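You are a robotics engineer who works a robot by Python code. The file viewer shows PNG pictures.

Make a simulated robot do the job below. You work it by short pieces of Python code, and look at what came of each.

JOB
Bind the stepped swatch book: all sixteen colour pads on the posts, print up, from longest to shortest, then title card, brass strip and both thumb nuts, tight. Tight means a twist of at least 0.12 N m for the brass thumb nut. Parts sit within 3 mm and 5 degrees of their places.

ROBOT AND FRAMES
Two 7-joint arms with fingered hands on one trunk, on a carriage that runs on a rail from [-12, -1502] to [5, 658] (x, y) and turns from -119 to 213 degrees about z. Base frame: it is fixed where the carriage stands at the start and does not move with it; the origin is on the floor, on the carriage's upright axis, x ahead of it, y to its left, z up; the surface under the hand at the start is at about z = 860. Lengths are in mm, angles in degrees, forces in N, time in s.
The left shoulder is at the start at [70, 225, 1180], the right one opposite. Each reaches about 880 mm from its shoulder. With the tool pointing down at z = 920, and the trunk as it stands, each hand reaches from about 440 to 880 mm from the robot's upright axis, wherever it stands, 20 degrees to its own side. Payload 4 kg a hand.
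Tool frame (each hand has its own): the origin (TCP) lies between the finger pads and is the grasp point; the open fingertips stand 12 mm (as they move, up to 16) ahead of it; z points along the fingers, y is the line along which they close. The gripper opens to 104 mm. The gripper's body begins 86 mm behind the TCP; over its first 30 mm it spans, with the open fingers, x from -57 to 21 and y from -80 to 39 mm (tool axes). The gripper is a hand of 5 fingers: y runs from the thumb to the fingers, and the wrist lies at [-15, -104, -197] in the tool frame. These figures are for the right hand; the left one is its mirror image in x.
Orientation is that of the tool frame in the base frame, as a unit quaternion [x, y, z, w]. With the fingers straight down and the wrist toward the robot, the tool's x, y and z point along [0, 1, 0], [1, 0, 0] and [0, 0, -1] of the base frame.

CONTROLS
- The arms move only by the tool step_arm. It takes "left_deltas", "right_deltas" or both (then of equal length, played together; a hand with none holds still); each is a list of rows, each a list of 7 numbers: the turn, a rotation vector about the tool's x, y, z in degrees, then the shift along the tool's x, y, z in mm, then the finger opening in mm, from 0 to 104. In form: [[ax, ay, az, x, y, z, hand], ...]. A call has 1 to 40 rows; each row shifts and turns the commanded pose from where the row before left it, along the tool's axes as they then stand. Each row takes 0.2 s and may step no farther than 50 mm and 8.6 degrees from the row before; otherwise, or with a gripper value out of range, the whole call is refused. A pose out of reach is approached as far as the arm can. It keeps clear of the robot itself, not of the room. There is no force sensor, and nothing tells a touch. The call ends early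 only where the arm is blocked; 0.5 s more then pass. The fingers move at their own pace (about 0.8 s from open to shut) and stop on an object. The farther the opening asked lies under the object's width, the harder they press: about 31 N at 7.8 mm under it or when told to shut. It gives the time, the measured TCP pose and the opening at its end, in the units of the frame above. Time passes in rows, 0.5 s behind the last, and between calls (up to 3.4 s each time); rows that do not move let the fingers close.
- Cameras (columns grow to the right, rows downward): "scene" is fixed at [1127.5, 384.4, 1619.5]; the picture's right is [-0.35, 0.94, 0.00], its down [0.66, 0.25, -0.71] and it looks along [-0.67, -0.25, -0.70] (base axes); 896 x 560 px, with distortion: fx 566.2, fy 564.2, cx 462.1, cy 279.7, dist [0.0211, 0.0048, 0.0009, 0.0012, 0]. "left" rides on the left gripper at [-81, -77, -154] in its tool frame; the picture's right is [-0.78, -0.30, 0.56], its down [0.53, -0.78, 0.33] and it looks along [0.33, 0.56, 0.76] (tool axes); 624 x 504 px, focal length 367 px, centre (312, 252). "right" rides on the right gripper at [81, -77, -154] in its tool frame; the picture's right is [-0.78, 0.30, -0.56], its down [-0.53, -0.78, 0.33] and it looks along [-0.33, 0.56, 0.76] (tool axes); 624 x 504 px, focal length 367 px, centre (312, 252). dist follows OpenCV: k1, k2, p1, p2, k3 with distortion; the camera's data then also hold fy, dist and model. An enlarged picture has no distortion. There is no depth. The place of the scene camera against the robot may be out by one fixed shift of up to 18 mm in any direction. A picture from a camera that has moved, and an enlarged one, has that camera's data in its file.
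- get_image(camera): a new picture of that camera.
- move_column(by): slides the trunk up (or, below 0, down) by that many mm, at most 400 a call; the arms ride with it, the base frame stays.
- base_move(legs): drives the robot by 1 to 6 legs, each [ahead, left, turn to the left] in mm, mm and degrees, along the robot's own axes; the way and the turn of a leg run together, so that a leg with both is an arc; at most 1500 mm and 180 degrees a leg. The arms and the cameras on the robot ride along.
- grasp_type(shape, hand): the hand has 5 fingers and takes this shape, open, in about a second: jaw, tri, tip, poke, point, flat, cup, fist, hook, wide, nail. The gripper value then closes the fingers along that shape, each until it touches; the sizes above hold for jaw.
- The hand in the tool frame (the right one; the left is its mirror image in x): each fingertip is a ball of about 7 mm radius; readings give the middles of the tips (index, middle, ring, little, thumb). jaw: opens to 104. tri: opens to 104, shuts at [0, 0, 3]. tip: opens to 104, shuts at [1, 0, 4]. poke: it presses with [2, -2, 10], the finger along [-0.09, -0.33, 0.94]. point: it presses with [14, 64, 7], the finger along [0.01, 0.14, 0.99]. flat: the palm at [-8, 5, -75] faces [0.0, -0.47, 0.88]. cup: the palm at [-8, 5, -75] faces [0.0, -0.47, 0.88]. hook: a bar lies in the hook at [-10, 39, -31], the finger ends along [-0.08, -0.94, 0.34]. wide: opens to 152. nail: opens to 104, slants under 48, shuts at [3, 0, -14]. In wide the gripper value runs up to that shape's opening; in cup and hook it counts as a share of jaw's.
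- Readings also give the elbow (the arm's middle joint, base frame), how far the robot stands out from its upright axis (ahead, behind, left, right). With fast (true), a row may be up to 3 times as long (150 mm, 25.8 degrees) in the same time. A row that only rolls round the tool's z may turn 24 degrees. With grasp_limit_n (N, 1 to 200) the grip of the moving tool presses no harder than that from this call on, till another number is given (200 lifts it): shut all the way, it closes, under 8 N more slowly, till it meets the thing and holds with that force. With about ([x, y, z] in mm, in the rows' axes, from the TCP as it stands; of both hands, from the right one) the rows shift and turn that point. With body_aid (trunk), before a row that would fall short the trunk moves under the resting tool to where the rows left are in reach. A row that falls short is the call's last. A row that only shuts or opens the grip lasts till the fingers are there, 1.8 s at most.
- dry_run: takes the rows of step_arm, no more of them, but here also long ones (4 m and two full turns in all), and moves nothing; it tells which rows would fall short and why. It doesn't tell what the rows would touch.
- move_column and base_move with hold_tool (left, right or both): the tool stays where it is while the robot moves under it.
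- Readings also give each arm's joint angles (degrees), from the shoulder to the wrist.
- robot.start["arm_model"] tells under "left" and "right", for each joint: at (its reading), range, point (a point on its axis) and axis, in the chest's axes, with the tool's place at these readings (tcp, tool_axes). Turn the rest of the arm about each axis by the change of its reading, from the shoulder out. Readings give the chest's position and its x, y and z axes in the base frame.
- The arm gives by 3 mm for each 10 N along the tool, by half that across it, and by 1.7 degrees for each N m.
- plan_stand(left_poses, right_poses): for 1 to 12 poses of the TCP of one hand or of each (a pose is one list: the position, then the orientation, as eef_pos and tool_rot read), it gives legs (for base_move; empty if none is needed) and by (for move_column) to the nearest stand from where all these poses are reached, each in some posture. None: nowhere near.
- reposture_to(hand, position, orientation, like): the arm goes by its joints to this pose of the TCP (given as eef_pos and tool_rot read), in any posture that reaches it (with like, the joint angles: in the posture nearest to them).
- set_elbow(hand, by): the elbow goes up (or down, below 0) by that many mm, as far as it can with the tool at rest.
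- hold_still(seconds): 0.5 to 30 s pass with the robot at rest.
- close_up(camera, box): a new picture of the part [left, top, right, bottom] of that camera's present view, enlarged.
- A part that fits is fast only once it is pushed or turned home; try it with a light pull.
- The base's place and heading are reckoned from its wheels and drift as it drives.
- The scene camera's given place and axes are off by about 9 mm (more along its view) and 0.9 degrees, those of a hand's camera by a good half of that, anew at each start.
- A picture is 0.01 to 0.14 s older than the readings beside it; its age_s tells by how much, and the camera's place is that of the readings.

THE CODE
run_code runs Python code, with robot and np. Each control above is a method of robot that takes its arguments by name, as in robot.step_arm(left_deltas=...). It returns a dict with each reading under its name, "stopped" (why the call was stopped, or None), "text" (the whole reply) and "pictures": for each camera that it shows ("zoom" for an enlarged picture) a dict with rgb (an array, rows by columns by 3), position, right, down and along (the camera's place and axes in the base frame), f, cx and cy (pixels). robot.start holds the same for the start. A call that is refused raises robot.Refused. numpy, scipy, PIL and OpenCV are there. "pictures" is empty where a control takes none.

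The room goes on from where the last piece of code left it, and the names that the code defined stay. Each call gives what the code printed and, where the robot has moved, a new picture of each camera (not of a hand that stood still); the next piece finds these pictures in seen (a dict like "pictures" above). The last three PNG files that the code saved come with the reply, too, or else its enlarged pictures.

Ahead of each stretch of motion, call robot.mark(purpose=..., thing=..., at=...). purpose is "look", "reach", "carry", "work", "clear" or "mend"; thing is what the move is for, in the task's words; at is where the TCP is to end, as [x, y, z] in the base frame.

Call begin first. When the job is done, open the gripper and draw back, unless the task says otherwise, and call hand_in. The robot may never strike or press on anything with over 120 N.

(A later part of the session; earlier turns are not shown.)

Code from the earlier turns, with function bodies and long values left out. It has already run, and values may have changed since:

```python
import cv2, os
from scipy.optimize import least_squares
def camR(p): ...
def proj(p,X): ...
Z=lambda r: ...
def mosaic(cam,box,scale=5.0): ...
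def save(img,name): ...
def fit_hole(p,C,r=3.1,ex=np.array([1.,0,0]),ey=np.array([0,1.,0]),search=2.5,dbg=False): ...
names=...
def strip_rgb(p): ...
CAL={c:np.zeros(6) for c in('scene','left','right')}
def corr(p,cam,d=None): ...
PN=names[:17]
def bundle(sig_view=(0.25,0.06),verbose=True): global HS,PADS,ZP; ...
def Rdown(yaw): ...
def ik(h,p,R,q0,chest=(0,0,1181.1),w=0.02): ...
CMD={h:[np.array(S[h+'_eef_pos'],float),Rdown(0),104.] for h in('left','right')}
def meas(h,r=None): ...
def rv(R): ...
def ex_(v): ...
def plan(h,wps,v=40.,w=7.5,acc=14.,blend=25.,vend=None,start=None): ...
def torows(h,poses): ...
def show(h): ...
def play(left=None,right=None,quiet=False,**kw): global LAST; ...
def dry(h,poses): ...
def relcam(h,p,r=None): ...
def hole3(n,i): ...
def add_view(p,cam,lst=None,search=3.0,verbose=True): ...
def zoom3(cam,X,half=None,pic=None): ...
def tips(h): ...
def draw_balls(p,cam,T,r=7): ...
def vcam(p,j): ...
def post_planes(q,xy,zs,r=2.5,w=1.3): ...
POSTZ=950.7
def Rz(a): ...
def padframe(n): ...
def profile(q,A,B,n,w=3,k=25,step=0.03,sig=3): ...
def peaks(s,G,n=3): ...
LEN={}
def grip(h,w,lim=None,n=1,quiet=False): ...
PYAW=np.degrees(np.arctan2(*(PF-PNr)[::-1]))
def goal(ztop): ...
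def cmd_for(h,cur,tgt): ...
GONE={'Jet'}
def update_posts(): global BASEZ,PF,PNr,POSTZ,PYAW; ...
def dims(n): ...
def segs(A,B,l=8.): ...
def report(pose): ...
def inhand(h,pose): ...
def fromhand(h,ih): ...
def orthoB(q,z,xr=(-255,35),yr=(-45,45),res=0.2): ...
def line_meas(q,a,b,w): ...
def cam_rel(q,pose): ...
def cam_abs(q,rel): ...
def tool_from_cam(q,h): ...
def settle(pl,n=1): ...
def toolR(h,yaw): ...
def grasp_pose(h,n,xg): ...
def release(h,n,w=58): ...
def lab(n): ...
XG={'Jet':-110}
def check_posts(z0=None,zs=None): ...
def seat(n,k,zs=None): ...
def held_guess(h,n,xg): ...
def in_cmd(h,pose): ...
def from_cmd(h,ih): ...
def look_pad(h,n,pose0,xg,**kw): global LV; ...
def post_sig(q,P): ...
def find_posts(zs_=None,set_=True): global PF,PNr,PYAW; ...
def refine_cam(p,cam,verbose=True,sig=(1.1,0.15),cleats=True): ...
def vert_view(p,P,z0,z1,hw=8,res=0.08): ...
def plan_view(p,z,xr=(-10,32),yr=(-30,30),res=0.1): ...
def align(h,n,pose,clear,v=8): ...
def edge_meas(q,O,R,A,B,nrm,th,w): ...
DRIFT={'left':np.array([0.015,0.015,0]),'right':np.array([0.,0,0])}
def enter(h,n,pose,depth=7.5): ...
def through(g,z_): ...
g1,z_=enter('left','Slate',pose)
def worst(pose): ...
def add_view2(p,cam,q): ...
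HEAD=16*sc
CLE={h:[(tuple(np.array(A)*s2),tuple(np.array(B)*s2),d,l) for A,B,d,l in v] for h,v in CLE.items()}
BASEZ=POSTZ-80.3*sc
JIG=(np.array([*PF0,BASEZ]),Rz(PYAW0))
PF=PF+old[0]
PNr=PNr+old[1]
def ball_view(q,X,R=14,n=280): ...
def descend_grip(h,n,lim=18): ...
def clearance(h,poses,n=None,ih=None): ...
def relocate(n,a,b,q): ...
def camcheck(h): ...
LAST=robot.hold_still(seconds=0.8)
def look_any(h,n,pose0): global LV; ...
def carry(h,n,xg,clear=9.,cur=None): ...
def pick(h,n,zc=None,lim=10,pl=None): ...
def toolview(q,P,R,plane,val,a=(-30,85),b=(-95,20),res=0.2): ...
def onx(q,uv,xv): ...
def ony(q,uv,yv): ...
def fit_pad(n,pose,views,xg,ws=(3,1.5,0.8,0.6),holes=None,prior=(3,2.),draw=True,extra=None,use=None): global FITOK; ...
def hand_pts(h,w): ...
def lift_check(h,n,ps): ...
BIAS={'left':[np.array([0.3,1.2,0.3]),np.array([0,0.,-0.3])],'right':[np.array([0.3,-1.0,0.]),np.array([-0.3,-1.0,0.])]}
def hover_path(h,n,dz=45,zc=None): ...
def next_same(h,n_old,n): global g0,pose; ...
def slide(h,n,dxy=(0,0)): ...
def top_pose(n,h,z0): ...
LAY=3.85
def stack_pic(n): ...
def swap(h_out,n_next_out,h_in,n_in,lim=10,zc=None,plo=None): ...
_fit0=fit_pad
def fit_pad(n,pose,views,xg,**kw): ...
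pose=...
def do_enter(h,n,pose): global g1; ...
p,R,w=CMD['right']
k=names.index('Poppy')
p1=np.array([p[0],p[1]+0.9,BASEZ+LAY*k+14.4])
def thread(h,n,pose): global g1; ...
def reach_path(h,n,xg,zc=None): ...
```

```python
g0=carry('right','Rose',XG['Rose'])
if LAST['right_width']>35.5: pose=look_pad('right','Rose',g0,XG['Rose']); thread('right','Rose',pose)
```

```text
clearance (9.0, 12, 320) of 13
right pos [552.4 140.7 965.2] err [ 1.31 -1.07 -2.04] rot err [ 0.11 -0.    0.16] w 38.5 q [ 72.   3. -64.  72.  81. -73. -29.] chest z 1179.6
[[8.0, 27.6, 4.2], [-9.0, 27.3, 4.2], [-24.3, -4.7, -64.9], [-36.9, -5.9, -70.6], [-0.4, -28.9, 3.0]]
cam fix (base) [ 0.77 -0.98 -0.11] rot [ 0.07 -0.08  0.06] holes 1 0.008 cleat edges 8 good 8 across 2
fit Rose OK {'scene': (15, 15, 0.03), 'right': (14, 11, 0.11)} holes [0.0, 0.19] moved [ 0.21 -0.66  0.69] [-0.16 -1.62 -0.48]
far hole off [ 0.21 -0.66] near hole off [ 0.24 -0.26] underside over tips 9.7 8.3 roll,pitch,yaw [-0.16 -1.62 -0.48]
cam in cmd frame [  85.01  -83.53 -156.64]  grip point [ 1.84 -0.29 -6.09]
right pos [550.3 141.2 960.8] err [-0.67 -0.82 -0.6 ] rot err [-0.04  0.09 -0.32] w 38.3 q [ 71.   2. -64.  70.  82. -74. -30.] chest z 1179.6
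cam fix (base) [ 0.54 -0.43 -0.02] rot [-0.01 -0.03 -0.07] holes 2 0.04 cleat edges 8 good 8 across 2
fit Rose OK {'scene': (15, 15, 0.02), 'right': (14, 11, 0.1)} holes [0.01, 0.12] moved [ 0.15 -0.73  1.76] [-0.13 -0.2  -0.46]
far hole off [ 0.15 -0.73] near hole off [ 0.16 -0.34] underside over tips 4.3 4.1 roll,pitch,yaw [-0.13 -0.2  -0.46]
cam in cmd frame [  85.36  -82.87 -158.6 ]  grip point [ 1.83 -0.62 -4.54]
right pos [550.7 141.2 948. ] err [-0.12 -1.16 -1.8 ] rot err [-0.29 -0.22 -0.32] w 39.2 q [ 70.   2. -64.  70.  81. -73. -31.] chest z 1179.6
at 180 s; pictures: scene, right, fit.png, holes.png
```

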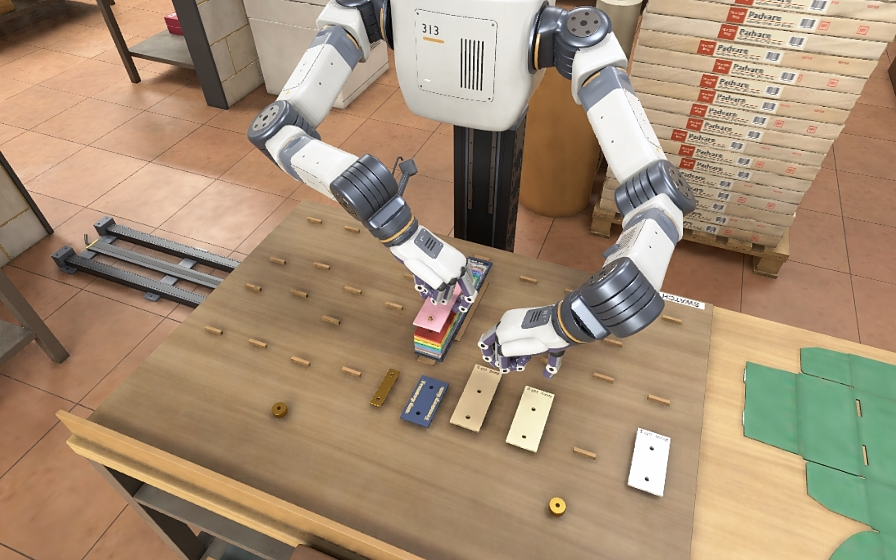

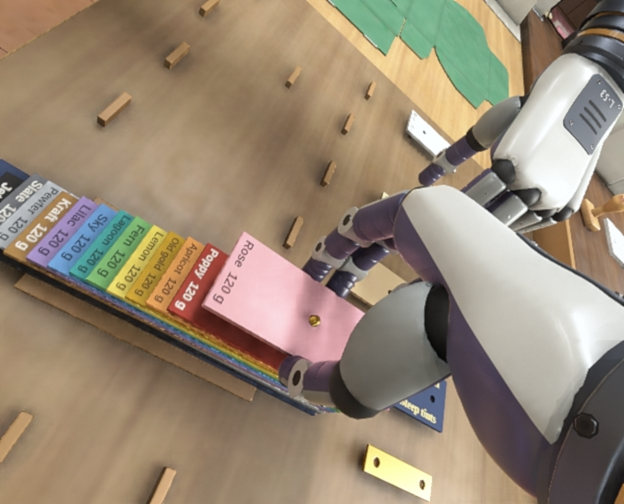

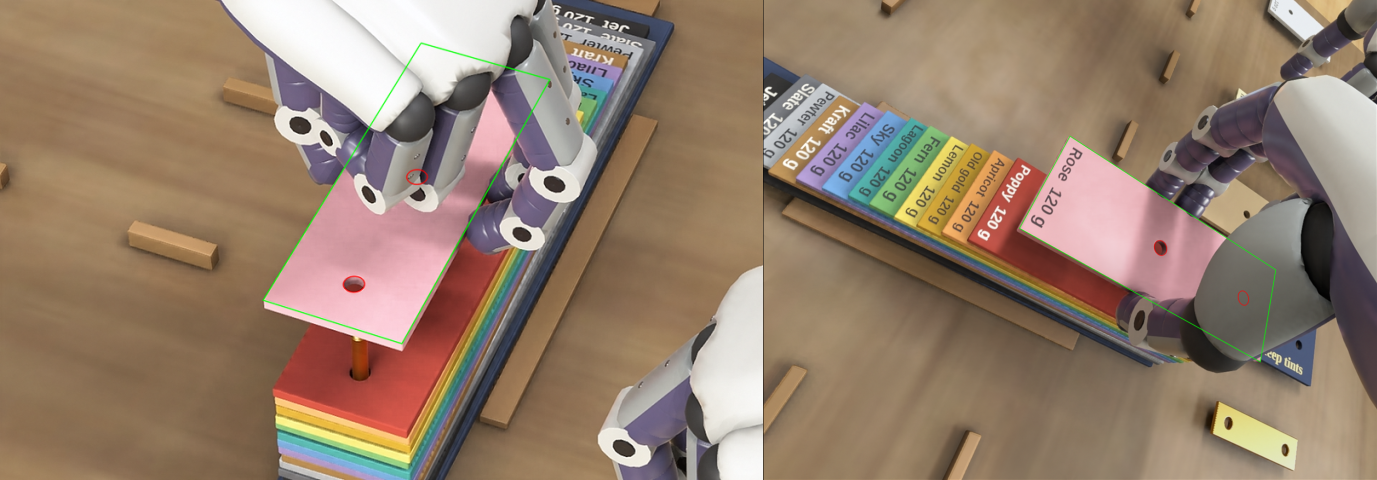

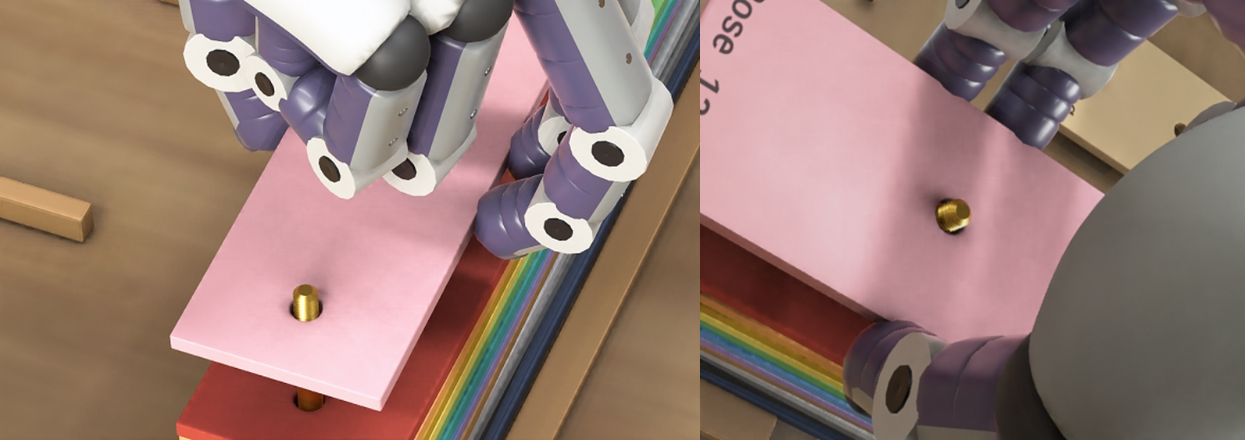

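```python
def slide(h,n,dxy=(0,0),extra=0):
    k=names.index(n); p,R,w=CMD[h]; zt=BASEZ+LAY*k+(14.0 if h=='left' else 14.4)+extra; dz=p[2]-zt
    d=np.r_[dxy,0]; p1=p-[0,0,dz]+DRIFT[h]*dz+d
    robot.mark(purpose='carry',thing=lab(n),at=list(map(float,p1)))
    return play(**{h:plan(h,[(p+d-[0,0,min(5,dz/2)],R,w),(p1,R,w)],v=9,acc=5,blend=2)})
def swap(h_out,n_next_out,h_in,n_in,lim=10,zc=None,plo=None):
    plo=plo or hover_path(h_out,n_next_out,zc=zc); c=clearance(h_out,plo); print('clearance',c); assert c[0]>2.5
    g,R=grasp_pose(h_in,n_in,XG[n_in]); p0=CMD[h_in][0]
    pli=plan(h_in,([(g+[0,0,32],R,60)] if np.linalg.norm((g-p0)[:2])>4 else [])+[(g,R,60,16)],v=25,acc=8,blend=14)
    pli=[tuple(CMD[h_in])]*max(0,len(plo)-len(pli))+pli
    robot.mark(purpose='reach',thing=lab(n_in),at=list(map(float,g)))
    r=play(**{h_out:plo,h_in:pli}); e=meas(h_in)[0]-g
    if r['stopped'] or np.abs(e).max()>4 or e[2]>2: print('not closing',e); return False
    grip(h_in,34,lim,n=3); print(LAST[h_in+'_fingertips']); GONE.add(n_in); return 37.5<LAST[h_in+'_width']<45
slide('right','Rose',(0,0.1)); release('right','Rose')
p0,R0,w0=CMD['right']; zc=POSTZ+32
plo=plan('right',[([p0[0],p0[1],zc],R0,60),([p0[0]+15,p0[1]-70,zc-2],R0,60),([600,-25,965],toolR('right',0),60)],v=40,acc=12,blend=14)
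ok=swap('right',None,'left','Sand',plo=plo); stack_pic('Rose')
BIAS['left']=[np.array([1.0,0.9,0.]),np.array([0,1.2,0.2])]
if ok:
    g0=carry('left','Sand',XG['Sand'])
    if LAST['left_width']>35.5: pose=look_pad('left','Sand',g0,XG['Sand']); thread('left','Sand',pose)
```

```text
right pos [550.5 142.6 930.4] err [-0.32  0.14 -1.01] rot err [-0.29 -0.11 -0.32] w 39.2 q [ 68.   2. -65.  69.  80. -72. -32.] chest z 1179.6
clearance (12.7, 0, 8)
left pos [659.7 241.6 882.2] err [ 0.76 -0.72  0.11] rot err [0.   0.11 0.16] w 59.3 q [ 64.  26. -39.  45.  83. -93. -82.] chest z 1180.0
right pos [599.9 -27.1 964.8] err [-0.1 -2.1 -0.2] rot err [0.11 0.11 0.  ] w 60.5 q [ 70.  21. -58.  73.  90. -81. -45.] chest z 1180.0
left pos [659.6 241.7 882. ] err [ 0.66 -0.62 -0.09] rot err [0.   0.23 0.16] w 40.7 q [ 64.  26. -39.  45.  83. -93. -82.] chest z 1180.0
[[-9.4, 26.8, 4.1], [9.6, 26.6, 4.0], [25.6, -7.0, -62.2], [36.1, -7.5, -68.2], [-0.4, -27.9, 2.7]]
post shift [-0.13 -1.07] match 0.89; post shift [-0.09 -1.09] match 0.83; gap 47.9 yaw -0.38
seat Rose right edge off at tail, head [[0.4], [0.3]]
clearance (9.0, 11, 320) of 12
left pos [558.6 140.9 967.8] err [ 1.55 -0.27  1.26] rot err [-0.    0.17  0.01] w 40.7 q [ 56.  33. -39.  88.  87. -92. -48.] chest z 1179.7
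[[-9.4, 26.8, 4.1], [9.6, 26.6, 4.0], [24.7, -5.2, -64.6], [37.0, -6.1, -69.9], [-0.4, -27.9, 2.7]]
cam fix (base) [-0.99 -0.36 -0.01] rot [0.04 0.17 0.05] holes 2 0.093 cleat edges 6 good 6 across 1
fit Sand POOR {'scene': (13, 13, 0.01), 'left': (13, 11, 0.08)} holes [0.01, 0.67] moved [0.81 0.45 3.3 ] [ 0.56 -2.52 -0.32]
fit Sand POOR {'scene': (13, 13, 0.03), 'left': (13, 11, 0.08)} holes [0.01, 0.64] moved [0.84 0.46 4.38] [ 0.47 -4.12 -0.28]
fit Sand POOR {'scene': (13, 13, 0.02), 'left': (13, 11, 0.08)} holes [0.0, 0.69] moved [0.82 0.45 1.81] [ 0.53 -2.5  -0.32]
fit Sand POOR {'scene': (13, 13, 0.02), 'left': (13, 11, 0.08)} holes [0.0, 0.67] moved [0.82 0.46 4.82] [ 0.5  -2.56 -0.31]
fit Sand POOR {'scene': (13, 13, 0.02), 'left': (13, 11, 0.08)} holes [0.01, 0.68] moved [0.83 0.46 2.26] [ 0.51 -1.03 -0.31]
fit Sand POOR {'scene': (13, 13, 0.03), 'left': (13, 11, 0.07)} holes [0.01, 0.63] moved [0.9  0.47 5.46] [ 0.45 -5.66 -0.27]
far hole off [0.85 0.47] near hole off [0.9  0.69] underside over tips 12.3 10.1 roll,pitch,yaw [ 0.46 -2.66 -0.26]
cam in cmd frame [ -82.6   -71.48 -152.19]  grip point [ 1.74  0.77 -3.36]
fit poor: stop
at 189 s; pictures: scene, right, left, stack.png, fit.png
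```

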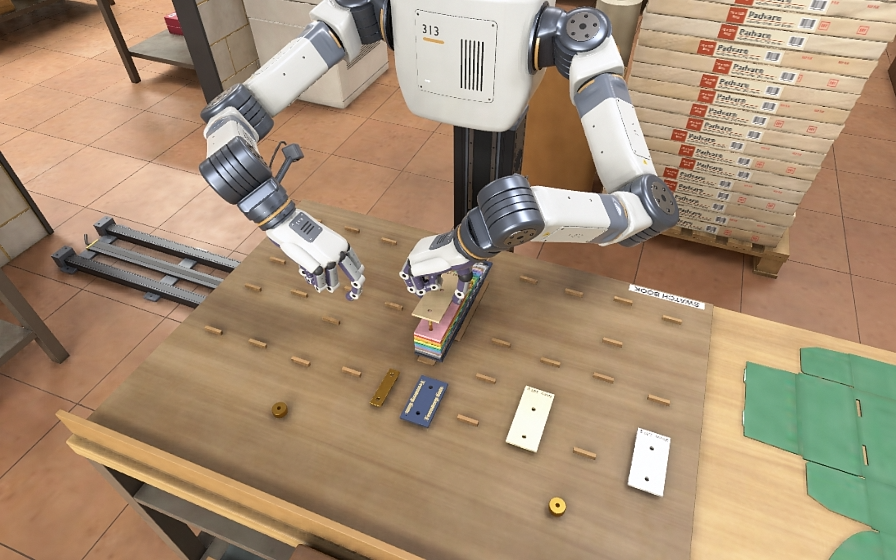

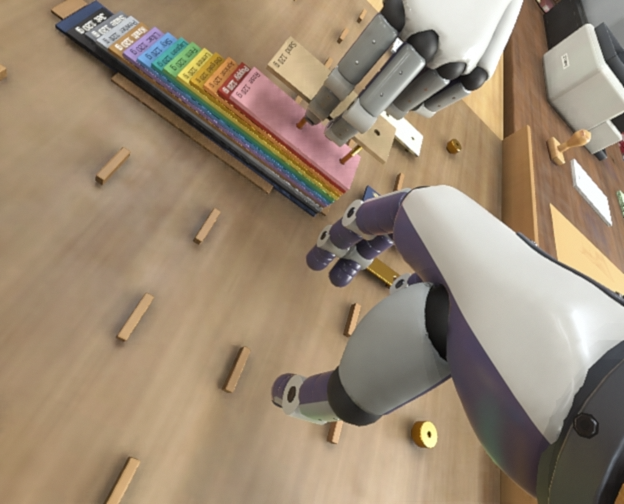

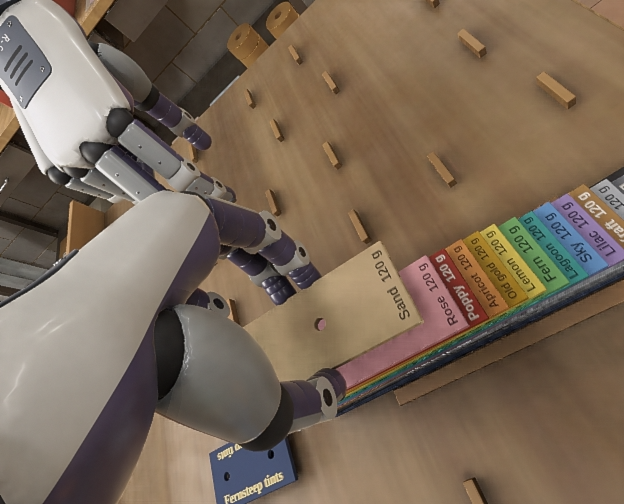

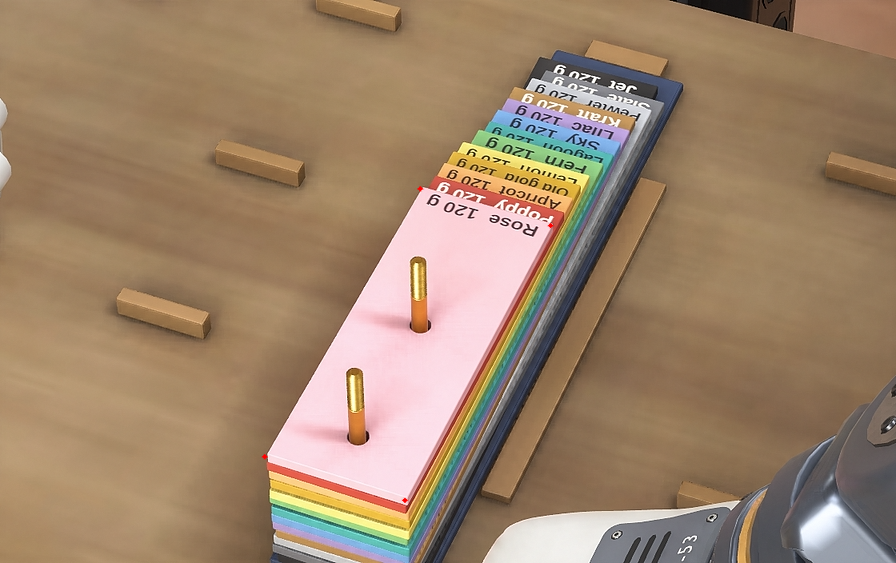

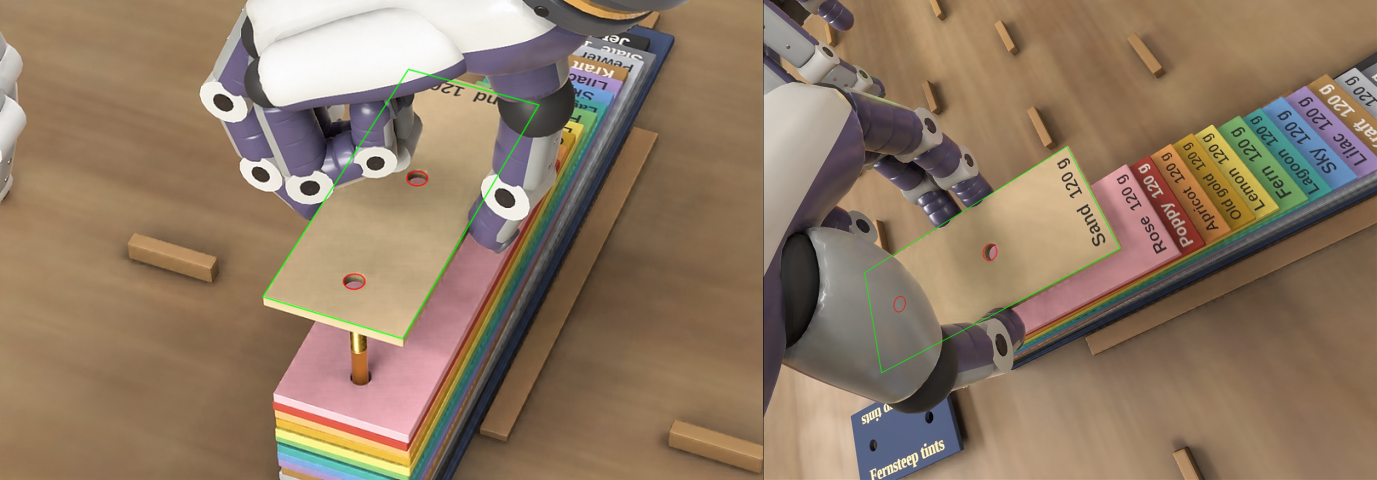

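```python
MRW=mosaic('right',[40,0,470,260],4); QR=refine_cam(MRW,'right')
pp=post_planes(QR,PF,np.arange(925,946,3.)); print('far post sideways',[round(float(n@(X-np.r_[PF,X[2]])),2) for n,X,w in pp])
def side_pic(X,half=85):
    z_=zoom3('right',X,half); z_.update({k:QR[k] for k in('position','right','down','along')}); return z_
def look_side(n,pose0,xg,rholes=(0,),sholes=(0,1),use=None):
    D=dims(n); hw,hd,tl=D['hw'],D['head'],D['tail']; O,R=pose0; C=O+R@np.array([(tl+hd)/2,0,0])
    qs=corr(zoom3('scene',O+R@np.array([-24,0,0]),60),'scene'); qr=side_pic(C)
    m=min(2,hw/4)
    if use is None:
        ends=[(s,(1,0,0)) for s in segs((hd,-hw+m,0),(hd,hw-m,0),7)]
        use={'scene':ends+[(s,(0,sg,0)) for sg in(1,-1) for s in segs((hd-1.5,sg*hw,0),(xg+22,sg*hw,0),6)],
             'right':ends+[(s,(-1,0,0)) for s in segs((tl,-hw+m,0),(tl,hw-m,0),7)]+[(s,(0,-1,0)) for s in segs((hd-1.5,-hw,0),(xg+30,-hw,0),6)]+([(s,(0,-1,0)) for s in segs((tl+1.5,-hw,0),(xg-20,-hw,0),6)] if xg-20>tl+6 else [])}
    global LV; LV=[(qs,'scene'),(qr,'right')]
    ps=_fit0(n,pose0,LV,xg,holes={'scene':sholes,'right':rholes},use=use,draw=False); report(ps)
    ims=[]
    for q,kind in LV:
        im=q['rgb'].copy(); Cn=np.array([(hd,hw,0),(hd,-hw,0),(tl,-hw,0),(tl,hw,0)]); t=np.linspace(0,2*np.pi,40)
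        cv2.polylines(im,[np.int32(proj(q,ps[0]+Cn@ps[1].T)*16)],True,(0,255,0),1,cv2.LINE_AA,4)
        for i in(0,1): cv2.polylines(im,[np.int32(proj(q,ps[0]+np.c_[3.17*np.cos(t)-HS*i,3.17*np.sin(t),0*t]@ps[1].T)*16)],True,(255,0,0),1,cv2.LINE_AA,4)
        for P in(PF,PNr): cv2.polylines(im,[np.int32(proj(q,np.c_[P[0]+1.45*np.cos(t),P[1]+1.45*np.sin(t),POSTZ+0*t])*16)],True,(0,0,255),1,cv2.LINE_AA,4)
        ims.append(cv2.resize(im,(int(im.shape[1]*504/im.shape[0]),504),interpolation=cv2.INTER_AREA))
    save(np.hstack(ims),'fit.png'); return ps
pose=look_side('Sand',pose,XG['Sand'])
```

```text
cam fix (base) [1.64 0.28 0.11] rot [-0.17  0.03  0.02] holes 0 None cleat edges 9 good 9 across 3
far post sideways [-0.62, -0.62, -0.63, -0.6, -0.61, -0.55, -0.55]
fit Sand POOR {'scene': (15, 15, 0.08), 'right': (17, 17, 0.08)} holes [0.05, 0.11, 0.44] moved [-0.61 -0.28 -0.63] [-0.53  0.99 -0.17]
far hole off [0.23 0.19] near hole off [0.26 0.54] underside over tips 11.7 10.3 roll,pitch,yaw [-0.08 -1.67 -0.42]
at 189 s; pictures: fit.png
```

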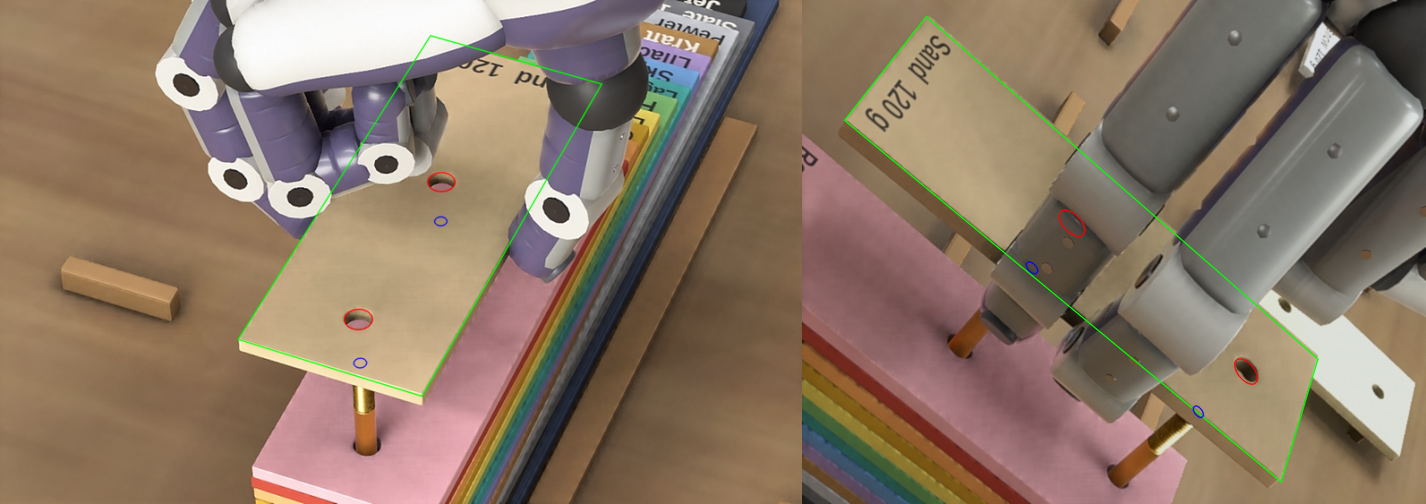

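```python
def refine_cam2(p,cam,posts=((0,np.arange(925,944,3.)),),sig=(1.3,0.15),pts=()):
    pp=strip_rgb(p); q=refine_cam(p,cam,verbose=False); Ob,Rb=JIG; Ls=[]; Ps=[]
    for A,B,d,l in CLE[cam]:
        for a,b in segs(A,B,l):
            a,b=Ob+Rb@a,Ob+Rb@b; m=line_meas(q,a,b,0.9)
            if m is not None: Ls.append(((a+b)/2,m))
    for i,zs in posts:
        P=(PF,PNr)[i]
        for n,X,w in post_planes(q,P,zs):
            if 4.3<w<5.3: Ps.append((np.r_[P,X[2]],proj(q,[X-[0,0,1],X+[0,0,1]])))
    obs=[]
    for n in [n for n in PN if n not in GONE]:
        for i in(0,1):
            X=hole3(n,i); uv=proj(q,X)[0]; H,W=p['rgb'].shape[:2]
            if (X-q['position'])@q['along']<50 or not(25<uv[0]<W-25 and 25<uv[1]<H-25): continue
            try:o=fit_hole(q,X,r=3.17,search=1.5)
            except Exception: continue
            if o['rms']<0.1 and o['inl']>0.65 and abs(o['r']-3.12)<0.25: obs.append((X,o['uv']))
    def f(e):
        qq=corr(pp,cam,CAL[cam]+e); r=[]
        for L,s in((Ls,0.12),(Ps,0.08)):
            for X,m in L:
                t=m[1]-m[0]; t/=np.linalg.norm(t); u=proj(qq,X)[0]-m[0]; r.append((t[0]*u[1]-t[1]*u[0])/qq['f']*np.linalg.norm(X-qq['position'])/s)
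        for X,uv in obs: r+=list((proj(qq,X)[0]-uv)/qq['f']*np.linalg.norm(X-qq['position'])/0.1)
        return np.r_[r,e[:3]/sig[0],e[3:]/sig[1]]
    s=least_squares(f,np.zeros(6),loss='soft_l1',f_scale=2)
    print('cam fix',s.x[:3]@camR(pp),s.x[3:],'cleats',s.fun[:len(Ls)]*.12,'posts',s.fun[len(Ls):len(Ls)+len(Ps)]*.08,'holes',s.fun[len(Ls)+len(Ps):-6]*.1)
    return corr(p,cam,CAL[cam]+s.x)
QR=refine_cam2(MRW,'right',posts=((0,np.arange(925,944,3.)),(1,np.arange(924,931,2.))))
pose=look_side('Sand',pose,XG['Sand'])
```

```text
cam fix [ 2.15 -0.08  0.68] [-0.15  0.09 -0.03] cleats [ 0.1   0.07  0.05  0.02 -0.01 -0.09 -0.07  0.48 -0.02] posts [ 0.06  0.06  0.06  0.03  0.04 -0.03 -0.03 -0.01 -0.01 -0.02 -0.03] holes [-0.03 -0.02]
fit Sand OK {'scene': (15, 15, 0.03), 'right': (17, 17, 0.07)} holes [0.02, 0.03, 0.04] moved [0.39 0.14 0.41] [ 0.51 -0.14  0.01]
far hole off [0.62 0.32] near hole off [0.65 0.68] underside over tips 12.1 10.6 roll,pitch,yaw [ 0.43 -1.81 -0.42]
at 189 s; pictures: fit.png
```

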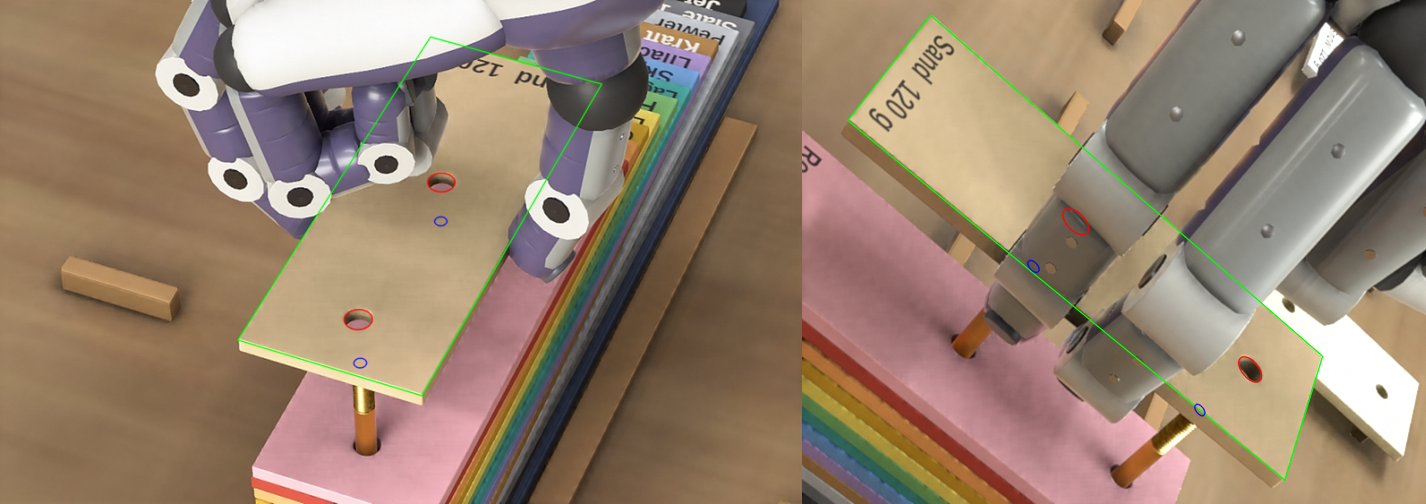

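```python
def look_L(n,pose0,**kw):
    global QR
    k=names.index(n); z0=BASEZ+LAY*k+3.5; zu=pose0[0][2]-4
    m=mosaic('right',[40,0,470,260],3.3)
    QR=refine_cam2(m,'right',posts=((0,np.arange(z0,max(z0+2.5,min(POSTZ-4,zu-17)),1.5)),(1,np.arange(z0,z0+3.1,1.5))))
    ps=look_side(n,pose0,XG[n],**kw)
    if not FITOK:
        O,R=pose0; xg=XG[n]
        for dz,dp in((0,2),(0,-2),(1.5,0),(-1.5,0)):
            G=O+R@np.array([xg,0,0])+[0,0,dz]; R2=ex_([0,dp,0])@R
            ps=look_side(n,(G-R2@np.array([xg,0,0]),R2),xg,**kw)
            if FITOK: break
    return ps
def threadL(n,pose,**kw):
    if not FITOK: print('fit poor: stop'); return None
    if worst(pose)>0.7 or abs(rv(pose[1]@Rz(PYAW).T)).max()>0.7:
        g0=align('left',n,pose,2.5); pose=look_L(n,g0,**kw); globals()['pose']=pose
        if not FITOK or worst(pose)>2.2: print('stop for a look'); return None
    do_enter('left',n,pose)
threadL('Sand',pose)
```

```text
left pos [557.3 140.4 958.8] err [ 0.84 -0.14  0.51] rot err [-0.14 -0.26  0.05] w 40.7 q [ 56.  32. -39.  88.  87. -92. -48.] chest z 1179.7
cam fix [2.62 0.   0.66] [-0.14  0.14 -0.05] cleats [ 0.13  0.06  0.03 -0.   -0.04 -0.12  0.    0.53 -0.03] posts [ 0.02  0.    0.01 -0.   -0.   -0.01 -0.01 -0.05  0.66] holes []
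right hole 0 poor 0.1 0.61 3.13
fit Sand OK {'scene': (15, 15, 0.04), 'right': (18, 18, 0.1)} holes [0.01, 0.03] moved [-0.1   0.18 -0.42] [ 0.03 -0.35 -0.02]
far hole off [-0.1   0.18] near hole off [-0.1   0.19] underside over tips 2.1 1.8 roll,pitch,yaw [ 0.03 -0.35 -0.02]
left pos [557.8 139.1 950.3] err [ 1.24 -1.25  1.34] rot err [-0.34 -0.04  0.14] w 40.8 q [ 55.  32. -39.  87.  87. -92. -49.] chest z 1179.7
at 191 s; pictures: scene, left, fit.png, holes.png
```

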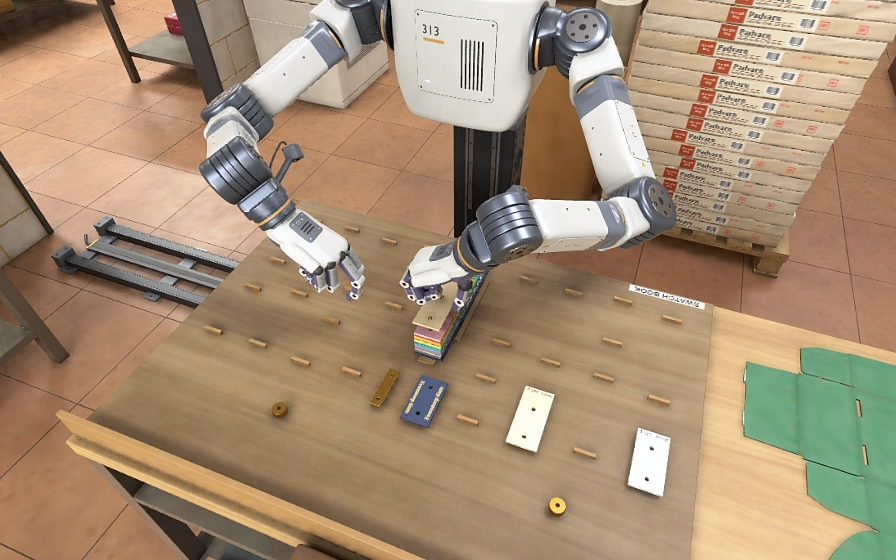

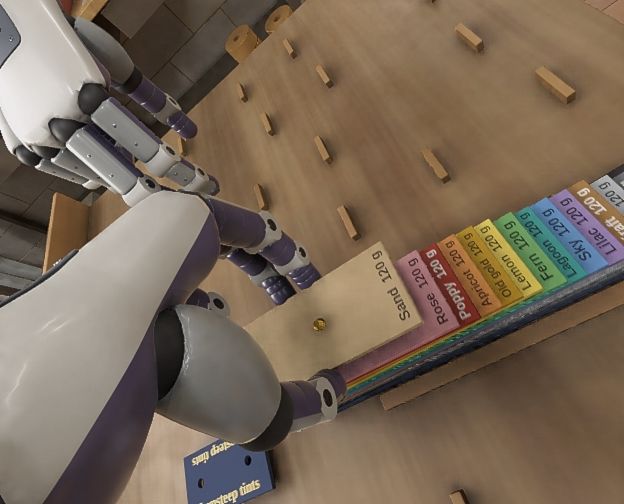

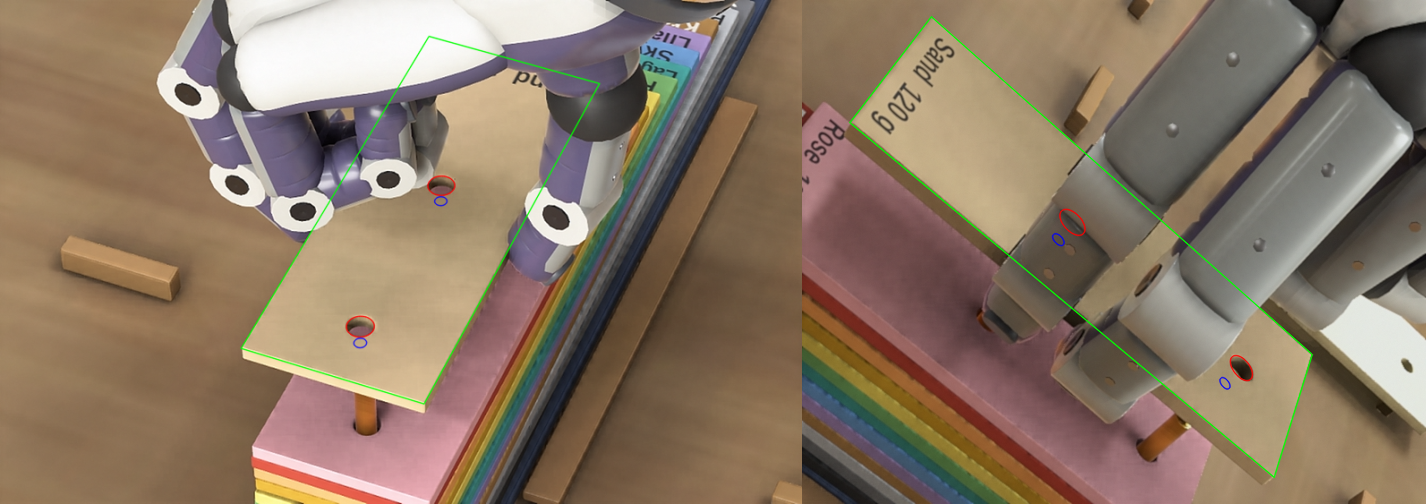

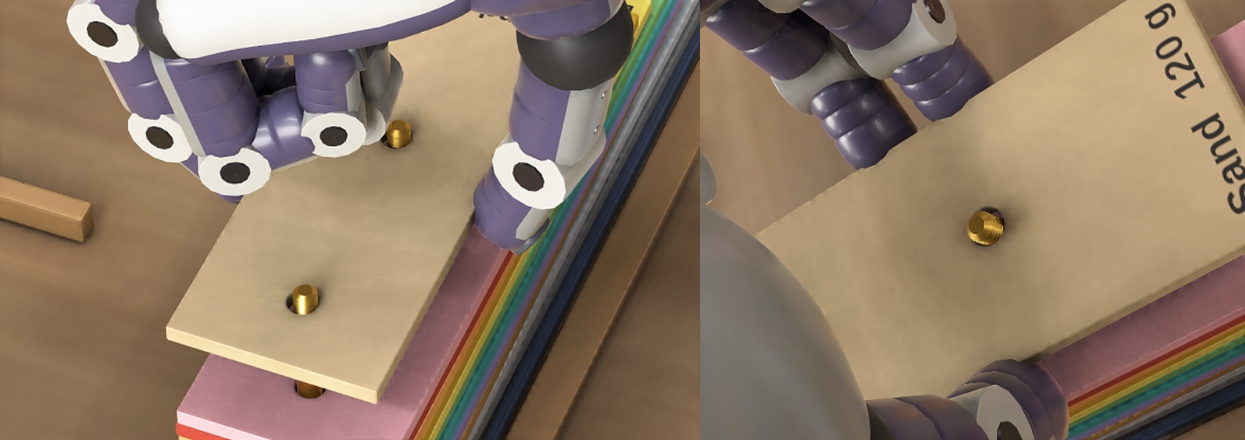

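```python
slide('left','Sand',(0,0.7)); release('left','Sand')
XG['Ivory']=-37
pl,g=reach_path('left','Ivory',XG['Ivory']); rr=dry('left',pl)
def pick(h,n,zc=None,lim=10,pl=None,wclose=34,wr=(37.5,45)):
    if pl is None: pl,g=reach_path(h,n,XG[n],zc)
    g=pl[-1][0]; c=clearance(h,pl); print('clearance',c); assert c[0]>4
    robot.mark(purpose='reach',thing=lab(n),at=list(map(float,g)))
    r=play(**{h:pl})
    if r['stopped']: return False
    e=meas(h)[0]-g
    if np.abs(e).max()>4 or e[2]>2.2: print('off target',e); return False
    grip(h,wclose,lim,n=3); print(LAST[h+'_fingertips']); GONE.add(n); return wr[0]<LAST[h+'_width']<wr[1]
BIAS['left']=[np.array([1.4,1.2,0.8]),np.array([0,0.3,0.])]
if 'every row is in reach' in rr['text']:
    ok=pick('left','Ivory',pl=pl); stack_pic('Sand')
    if ok:
        g0=carry('left','Ivory',XG['Ivory'])
        if LAST['left_width']>35.5: pose=look_L('Ivory',g0); threadL('Ivory',pose)
```

```text
left pos [557.4 140.5 935.9] err [ 0.69 -0.61  1.04] rot err [-0.34 -0.04  0.14] w 39.2 q [ 54.  32. -39.  86.  86. -91. -50.] chest z 1179.7
13 rows; every row is in reach
left fingertips at the last pose, as now bent (base frame): [[655.0, 291.0, 878.0], [673.0, 291.0, 878.0], [689.0, 334.0, 939.0], [701.0, 334.0, 946.0], [664.0, 365.0, 879.0]]
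clearance (12.5, 0, 8)
left pos [665.1 328.2 881.3] err [ 1.55  0.99 -0.79] rot err [ 0.11  0.11 -0.18] w 60.1 q [ 71.  27. -40.  26.  82. -96. -98.] chest z 1179.7
left pos [665.2 328.  881.5] err [ 1.65  0.79 -0.59] rot err [ 0.23  0.11 -0.18] w 40.1 q [ 71.  27. -40.  26.  82. -96. -97.] chest z 1179.7
[[-8.6, 26.5, 3.4], [8.7, 27.5, 3.6], [25.3, -6.9, -62.4], [35.0, -8.2, -67.5], [0.4, -28.3, 3.2]]
post shift [ 0.02 -1.05] match 0.88; post shift [ 0.   -1.12] match 0.87; gap 47.96 yaw -0.32
seat Sand right edge off at tail, head [[0.7], [-0.5]]
clearance (9.0, 12, 311) of 13
left pos [560.  140.5 966.4] err [-0.83 -0.32  0.65] rot err [ 0.11 -0.04 -0.14] w 40.0 q [ 56.  32. -38.  87.  86. -94. -48.] chest z 1179.3
[[-8.6, 26.5, 3.4], [9.0, 27.4, 4.0], [25.7, -3.8, -66.3], [37.9, -5.0, -69.8], [1.8, -28.1, 3.4]]
cam fix [ 1.93 -0.35  0.84] [-0.12  0.02 -0.05] cleats [ 0.12  0.06  0.03  0.   -0.03 -0.11 -0.1   0.61 -0.06] posts [ 0.05  0.05  0.05  0.05 -0.03  0.06 -0.01 -0.03 -0.07 -0.06  0.01  0.01  0.03] holes []
fit Ivory POOR {'scene': (13, 10, 0.08), 'right': (16, 14, 0.13)} holes [0.02, 1.21, 0.17] moved [-1.37  0.4   1.45] [ 0.4   1.83 -0.71]
far hole off [-1.37  0.4 ] near hole off [-1.34  0.99] underside over tips 10.5 12.0 roll,pitch,yaw [ 0.4   1.83 -0.71]
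right hole 0 poor 0.06 0.72 2.91
fit Ivory POOR {'scene': (13, 11, 0.06), 'right': (16, 15, 0.16)} holes [0.09, 1.27] moved [-1.38  0.43  2.82] [ 0.57 -0.18 -0.71]
far hole off [-1.41  0.43] near hole off [-1.38  1.01] underside over tips 10.5 12.1 roll,pitch,yaw [ 0.58  1.82 -0.7 ]
fit Ivory POOR {'scene': (13, 13, 0.03), 'right': (16, 16, 0.07)} holes [0.02, 0.02, 0.26] moved [-1.48  0.34 -0.01] [0.67 1.73 0.1 ]
far hole off [-1.5   0.34] near hole off [-1.5   0.27] underside over tips 10.3 10.1 roll,pitch,yaw [ 0.67 -0.27  0.09]
right hole 0 poor 0.05 0.76 2.79
fit Ivory POOR {'scene': (13, 12, 0.04), 'right': (15, 13, 0.14)} holes [0.19, 1.37] moved [-1.45  0.46  0.13] [ 0.74  1.78 -0.69]
far hole off [-1.45  0.46] near hole off [-1.42  1.03] underside over tips 10.6 12.1 roll,pitch,yaw [ 0.74  1.78 -0.69]
right hole 0 poor 0.05 0.76 2.87
fit Ivory OK {'scene': (13, 13, 0.04), 'right': (16, 16, 0.04)} holes [0.02, 0.03] moved [-1.54  0.33  2.75] [ 0.58 -0.28  0.09]
far hole off [-1.54  0.33] near hole off [-1.54  0.25] underside over tips 10.2 10.0 roll,pitch,yaw [ 0.58 -0.28  0.09]
left pos [562.5 139.3 958.1] err [ 0.13 -1.27 -0.09] rot err [-0.11 -0.09 -0.05] w 40.0 q [ 56.  31. -38.  86.  86. -93. -49.] chest z 1179.3
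cam fix [ 1.88 -0.6   0.73] [-0.14 -0.   -0.07] cleats [ 0.14  0.07  0.04  0.   -0.03 -0.11 -0.12  0.62 -0.06] posts [ 0.05  0.02  0.01  0.01  0.01 -0.02] holes []
right hole 0 poor 0.03 0.88 2.87
fit Ivory POOR {'scene': (13, 10, 0.04), 'right': (16, 13, 0.14)} holes [0.06, 1.22] moved [ 0.32 -0.19 -0.29] [-0.01  2.05 -0.68]
far hole off [ 0.32 -0.19] near hole off [0.36 0.38] underside over tips 2.2 3.9 roll,pitch,yaw [-0.01  2.05 -0.68]
right hole 0 poor 0.03 0.86 2.87
fit Ivory POOR {'scene': (13, 11, 0.04), 'right': (16, 13, 0.14)} holes [0.06, 1.21] moved [ 0.34 -0.19  1.03] [ 0.01  0.06 -0.69]
far hole off [ 0.32 -0.19] near hole off [0.36 0.39] underside over tips 2.2 4.0 roll,pitch,yaw [ 0.03  2.06 -0.69]
right hole 0 poor 0.02 0.88 2.85
fit Ivory OK {'scene': (13, 13, 0.04), 'right': (17, 17, 0.04)} holes [0.01, 0.03] moved [ 0.21 -0.29 -1.83] [0.02 1.99 0.08]
far hole off [ 0.19 -0.29] near hole off [ 0.19 -0.36] underside over tips 2.0 2.0 roll,pitch,yaw [ 0.02 -0.01  0.08]
left pos [563.4 140.9 948. ] err [ 1.22 -0.01 -0.74] rot err [-0.09 -0.1   0.04] w 39.7 q [ 55.  32. -39.  86.  87. -91. -50.] chest z 1179.9
at 203 s; pictures: scene, left, stack.png, fit.png, holes.png
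```

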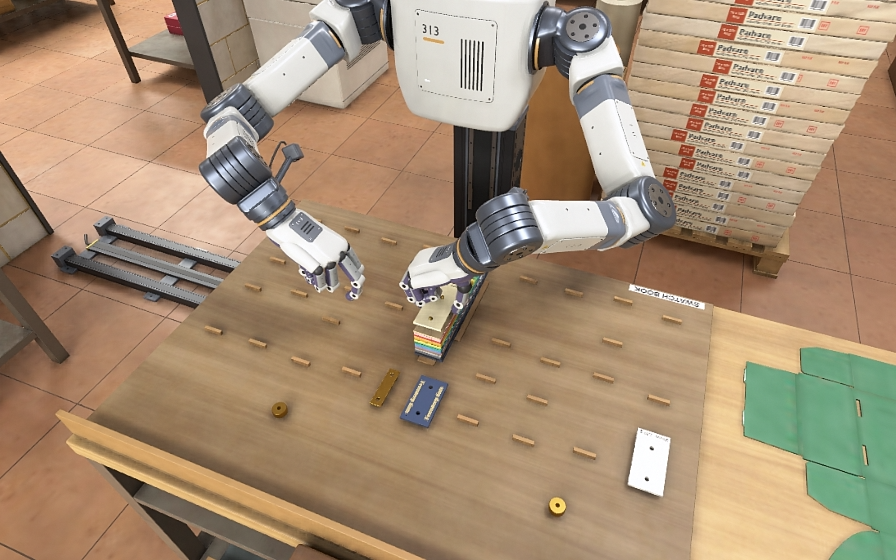

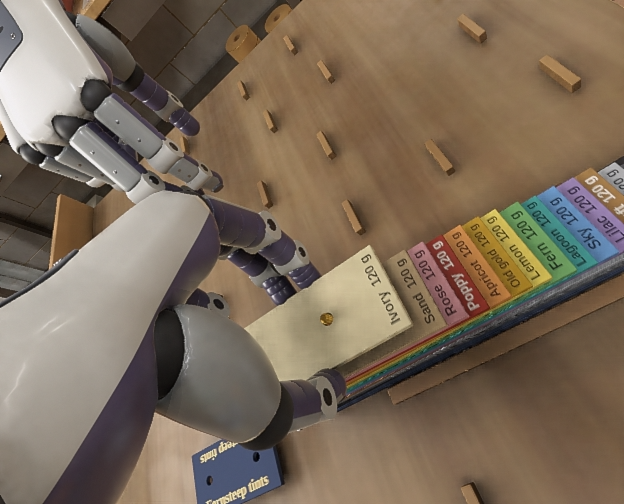

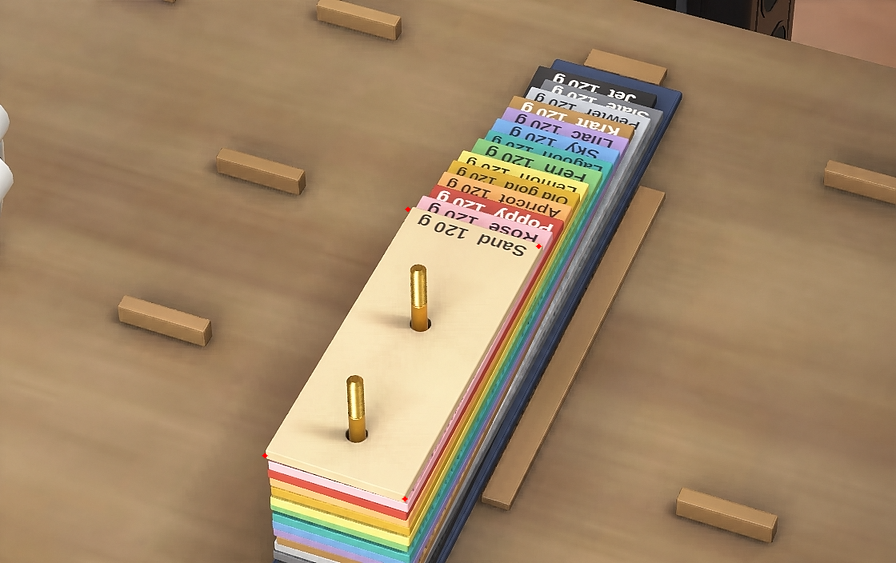

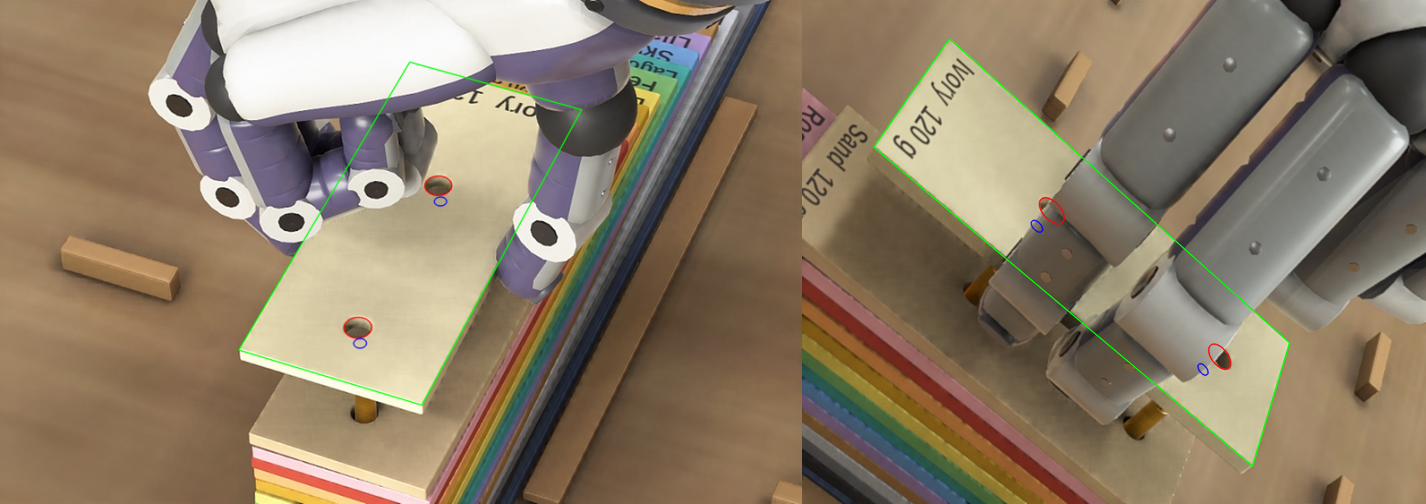

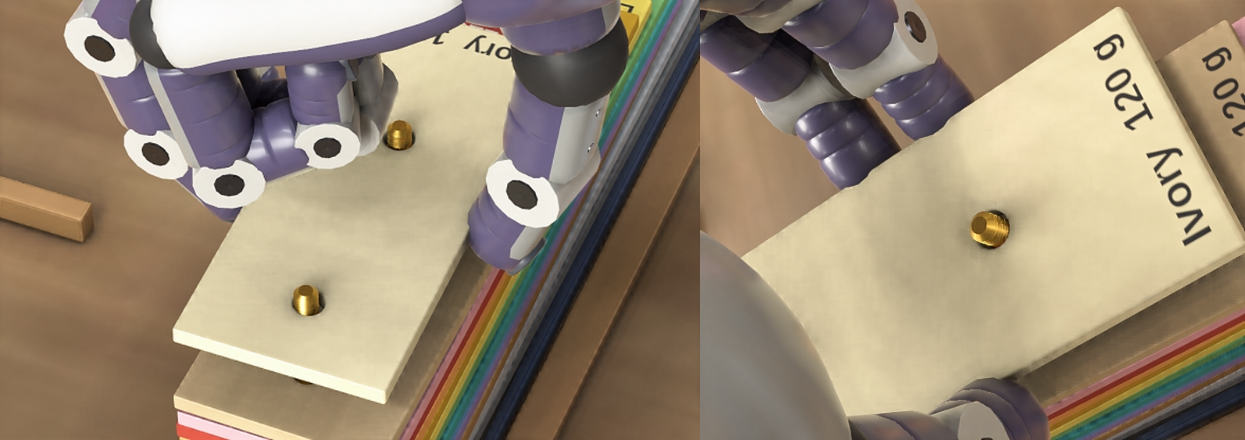

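```python
slide('left','Ivory',(0,-0.2)); release('left','Ivory')
XG['Snow']=(HEAD+LEN['Snow'])/2
O,R=padframe('Snow'); g=O+R@np.array([XG['Snow'],0,0]); g[2]=882.1; g[:2]+=[-0.3,0.5]; Rg=Rdown(PADS['Snow'][2])
p0,R0,w0=CMD['left']; zc=POSTZ+32
pl=plan('left',[([p0[0],p0[1],zc],R0,60),([p0[0]+15,p0[1]+70,zc],Rdown(-82),66),(g+[0,0,45],Rg,104),(g,Rg,104,16)],v=40,acc=12,blend=14)
rr=dry('left',pl); print(clearance('left',pl),g)
if 'every row is in reach' in rr['text']:
    robot.mark(purpose='reach',thing=lab('Snow'),at=list(map(float,g)))
    play(left=pl); print(LAST['left_fingertips']); print(tips('left')[[0,1,4]])
    stack_pic('Ivory'); save(zoom3('left',g,190)['rgb'],'a.png'); save(zoom3('scene',g,60)['rgb'],'b.png')
```

```text
left pos [563.  142.2 938.6] err [ 0.72  1.45 -0.11] rot err [-0.09 -0.1   0.04] w 39.0 q [ 54.  32. -39.  86.  86. -91. -51.] chest z 1179.9
20 rows; every row is in reach
left fingertips at the last pose, as now bent (base frame): [[708.0, 487.0, 878.0], [708.0, 505.0, 878.0], [665.0, 522.0, 938.0], [664.0, 534.0, 945.0], [635.0, 498.0, 879.0]]
(16.1, 0, 8) [672.21 496.67 882.1 ]
left pos [671.7 497.2 882.3] err [-0.51  0.53  0.2 ] rot err [-0.32  0.16 -0.16] w 103.1 q [ 48.  49. -29.  63.  58. -63.  -5.] chest z 1178.6
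[[-8.1, 54.2, 4.1], [9.5, 59.2, 4.1], [25.7, -6.4, -55.5], [36.7, -8.4, -62.5], [0.1, -60.6, 1.5]]
[[725.81 488.54 878.09]
 [730.98 506.09 877.98]
 [611.1  497.89 880.97]]
post shift [ 0.05 -0.82] match 0.78; post shift [ 0.08 -0.93] match 0.67; gap 47.91 yaw -0.27
seat Ivory right edge off at tail, head [[-0.5], [0.2]]
at 210 s; pictures: scene, left, stack.png, a.png, b.png
```

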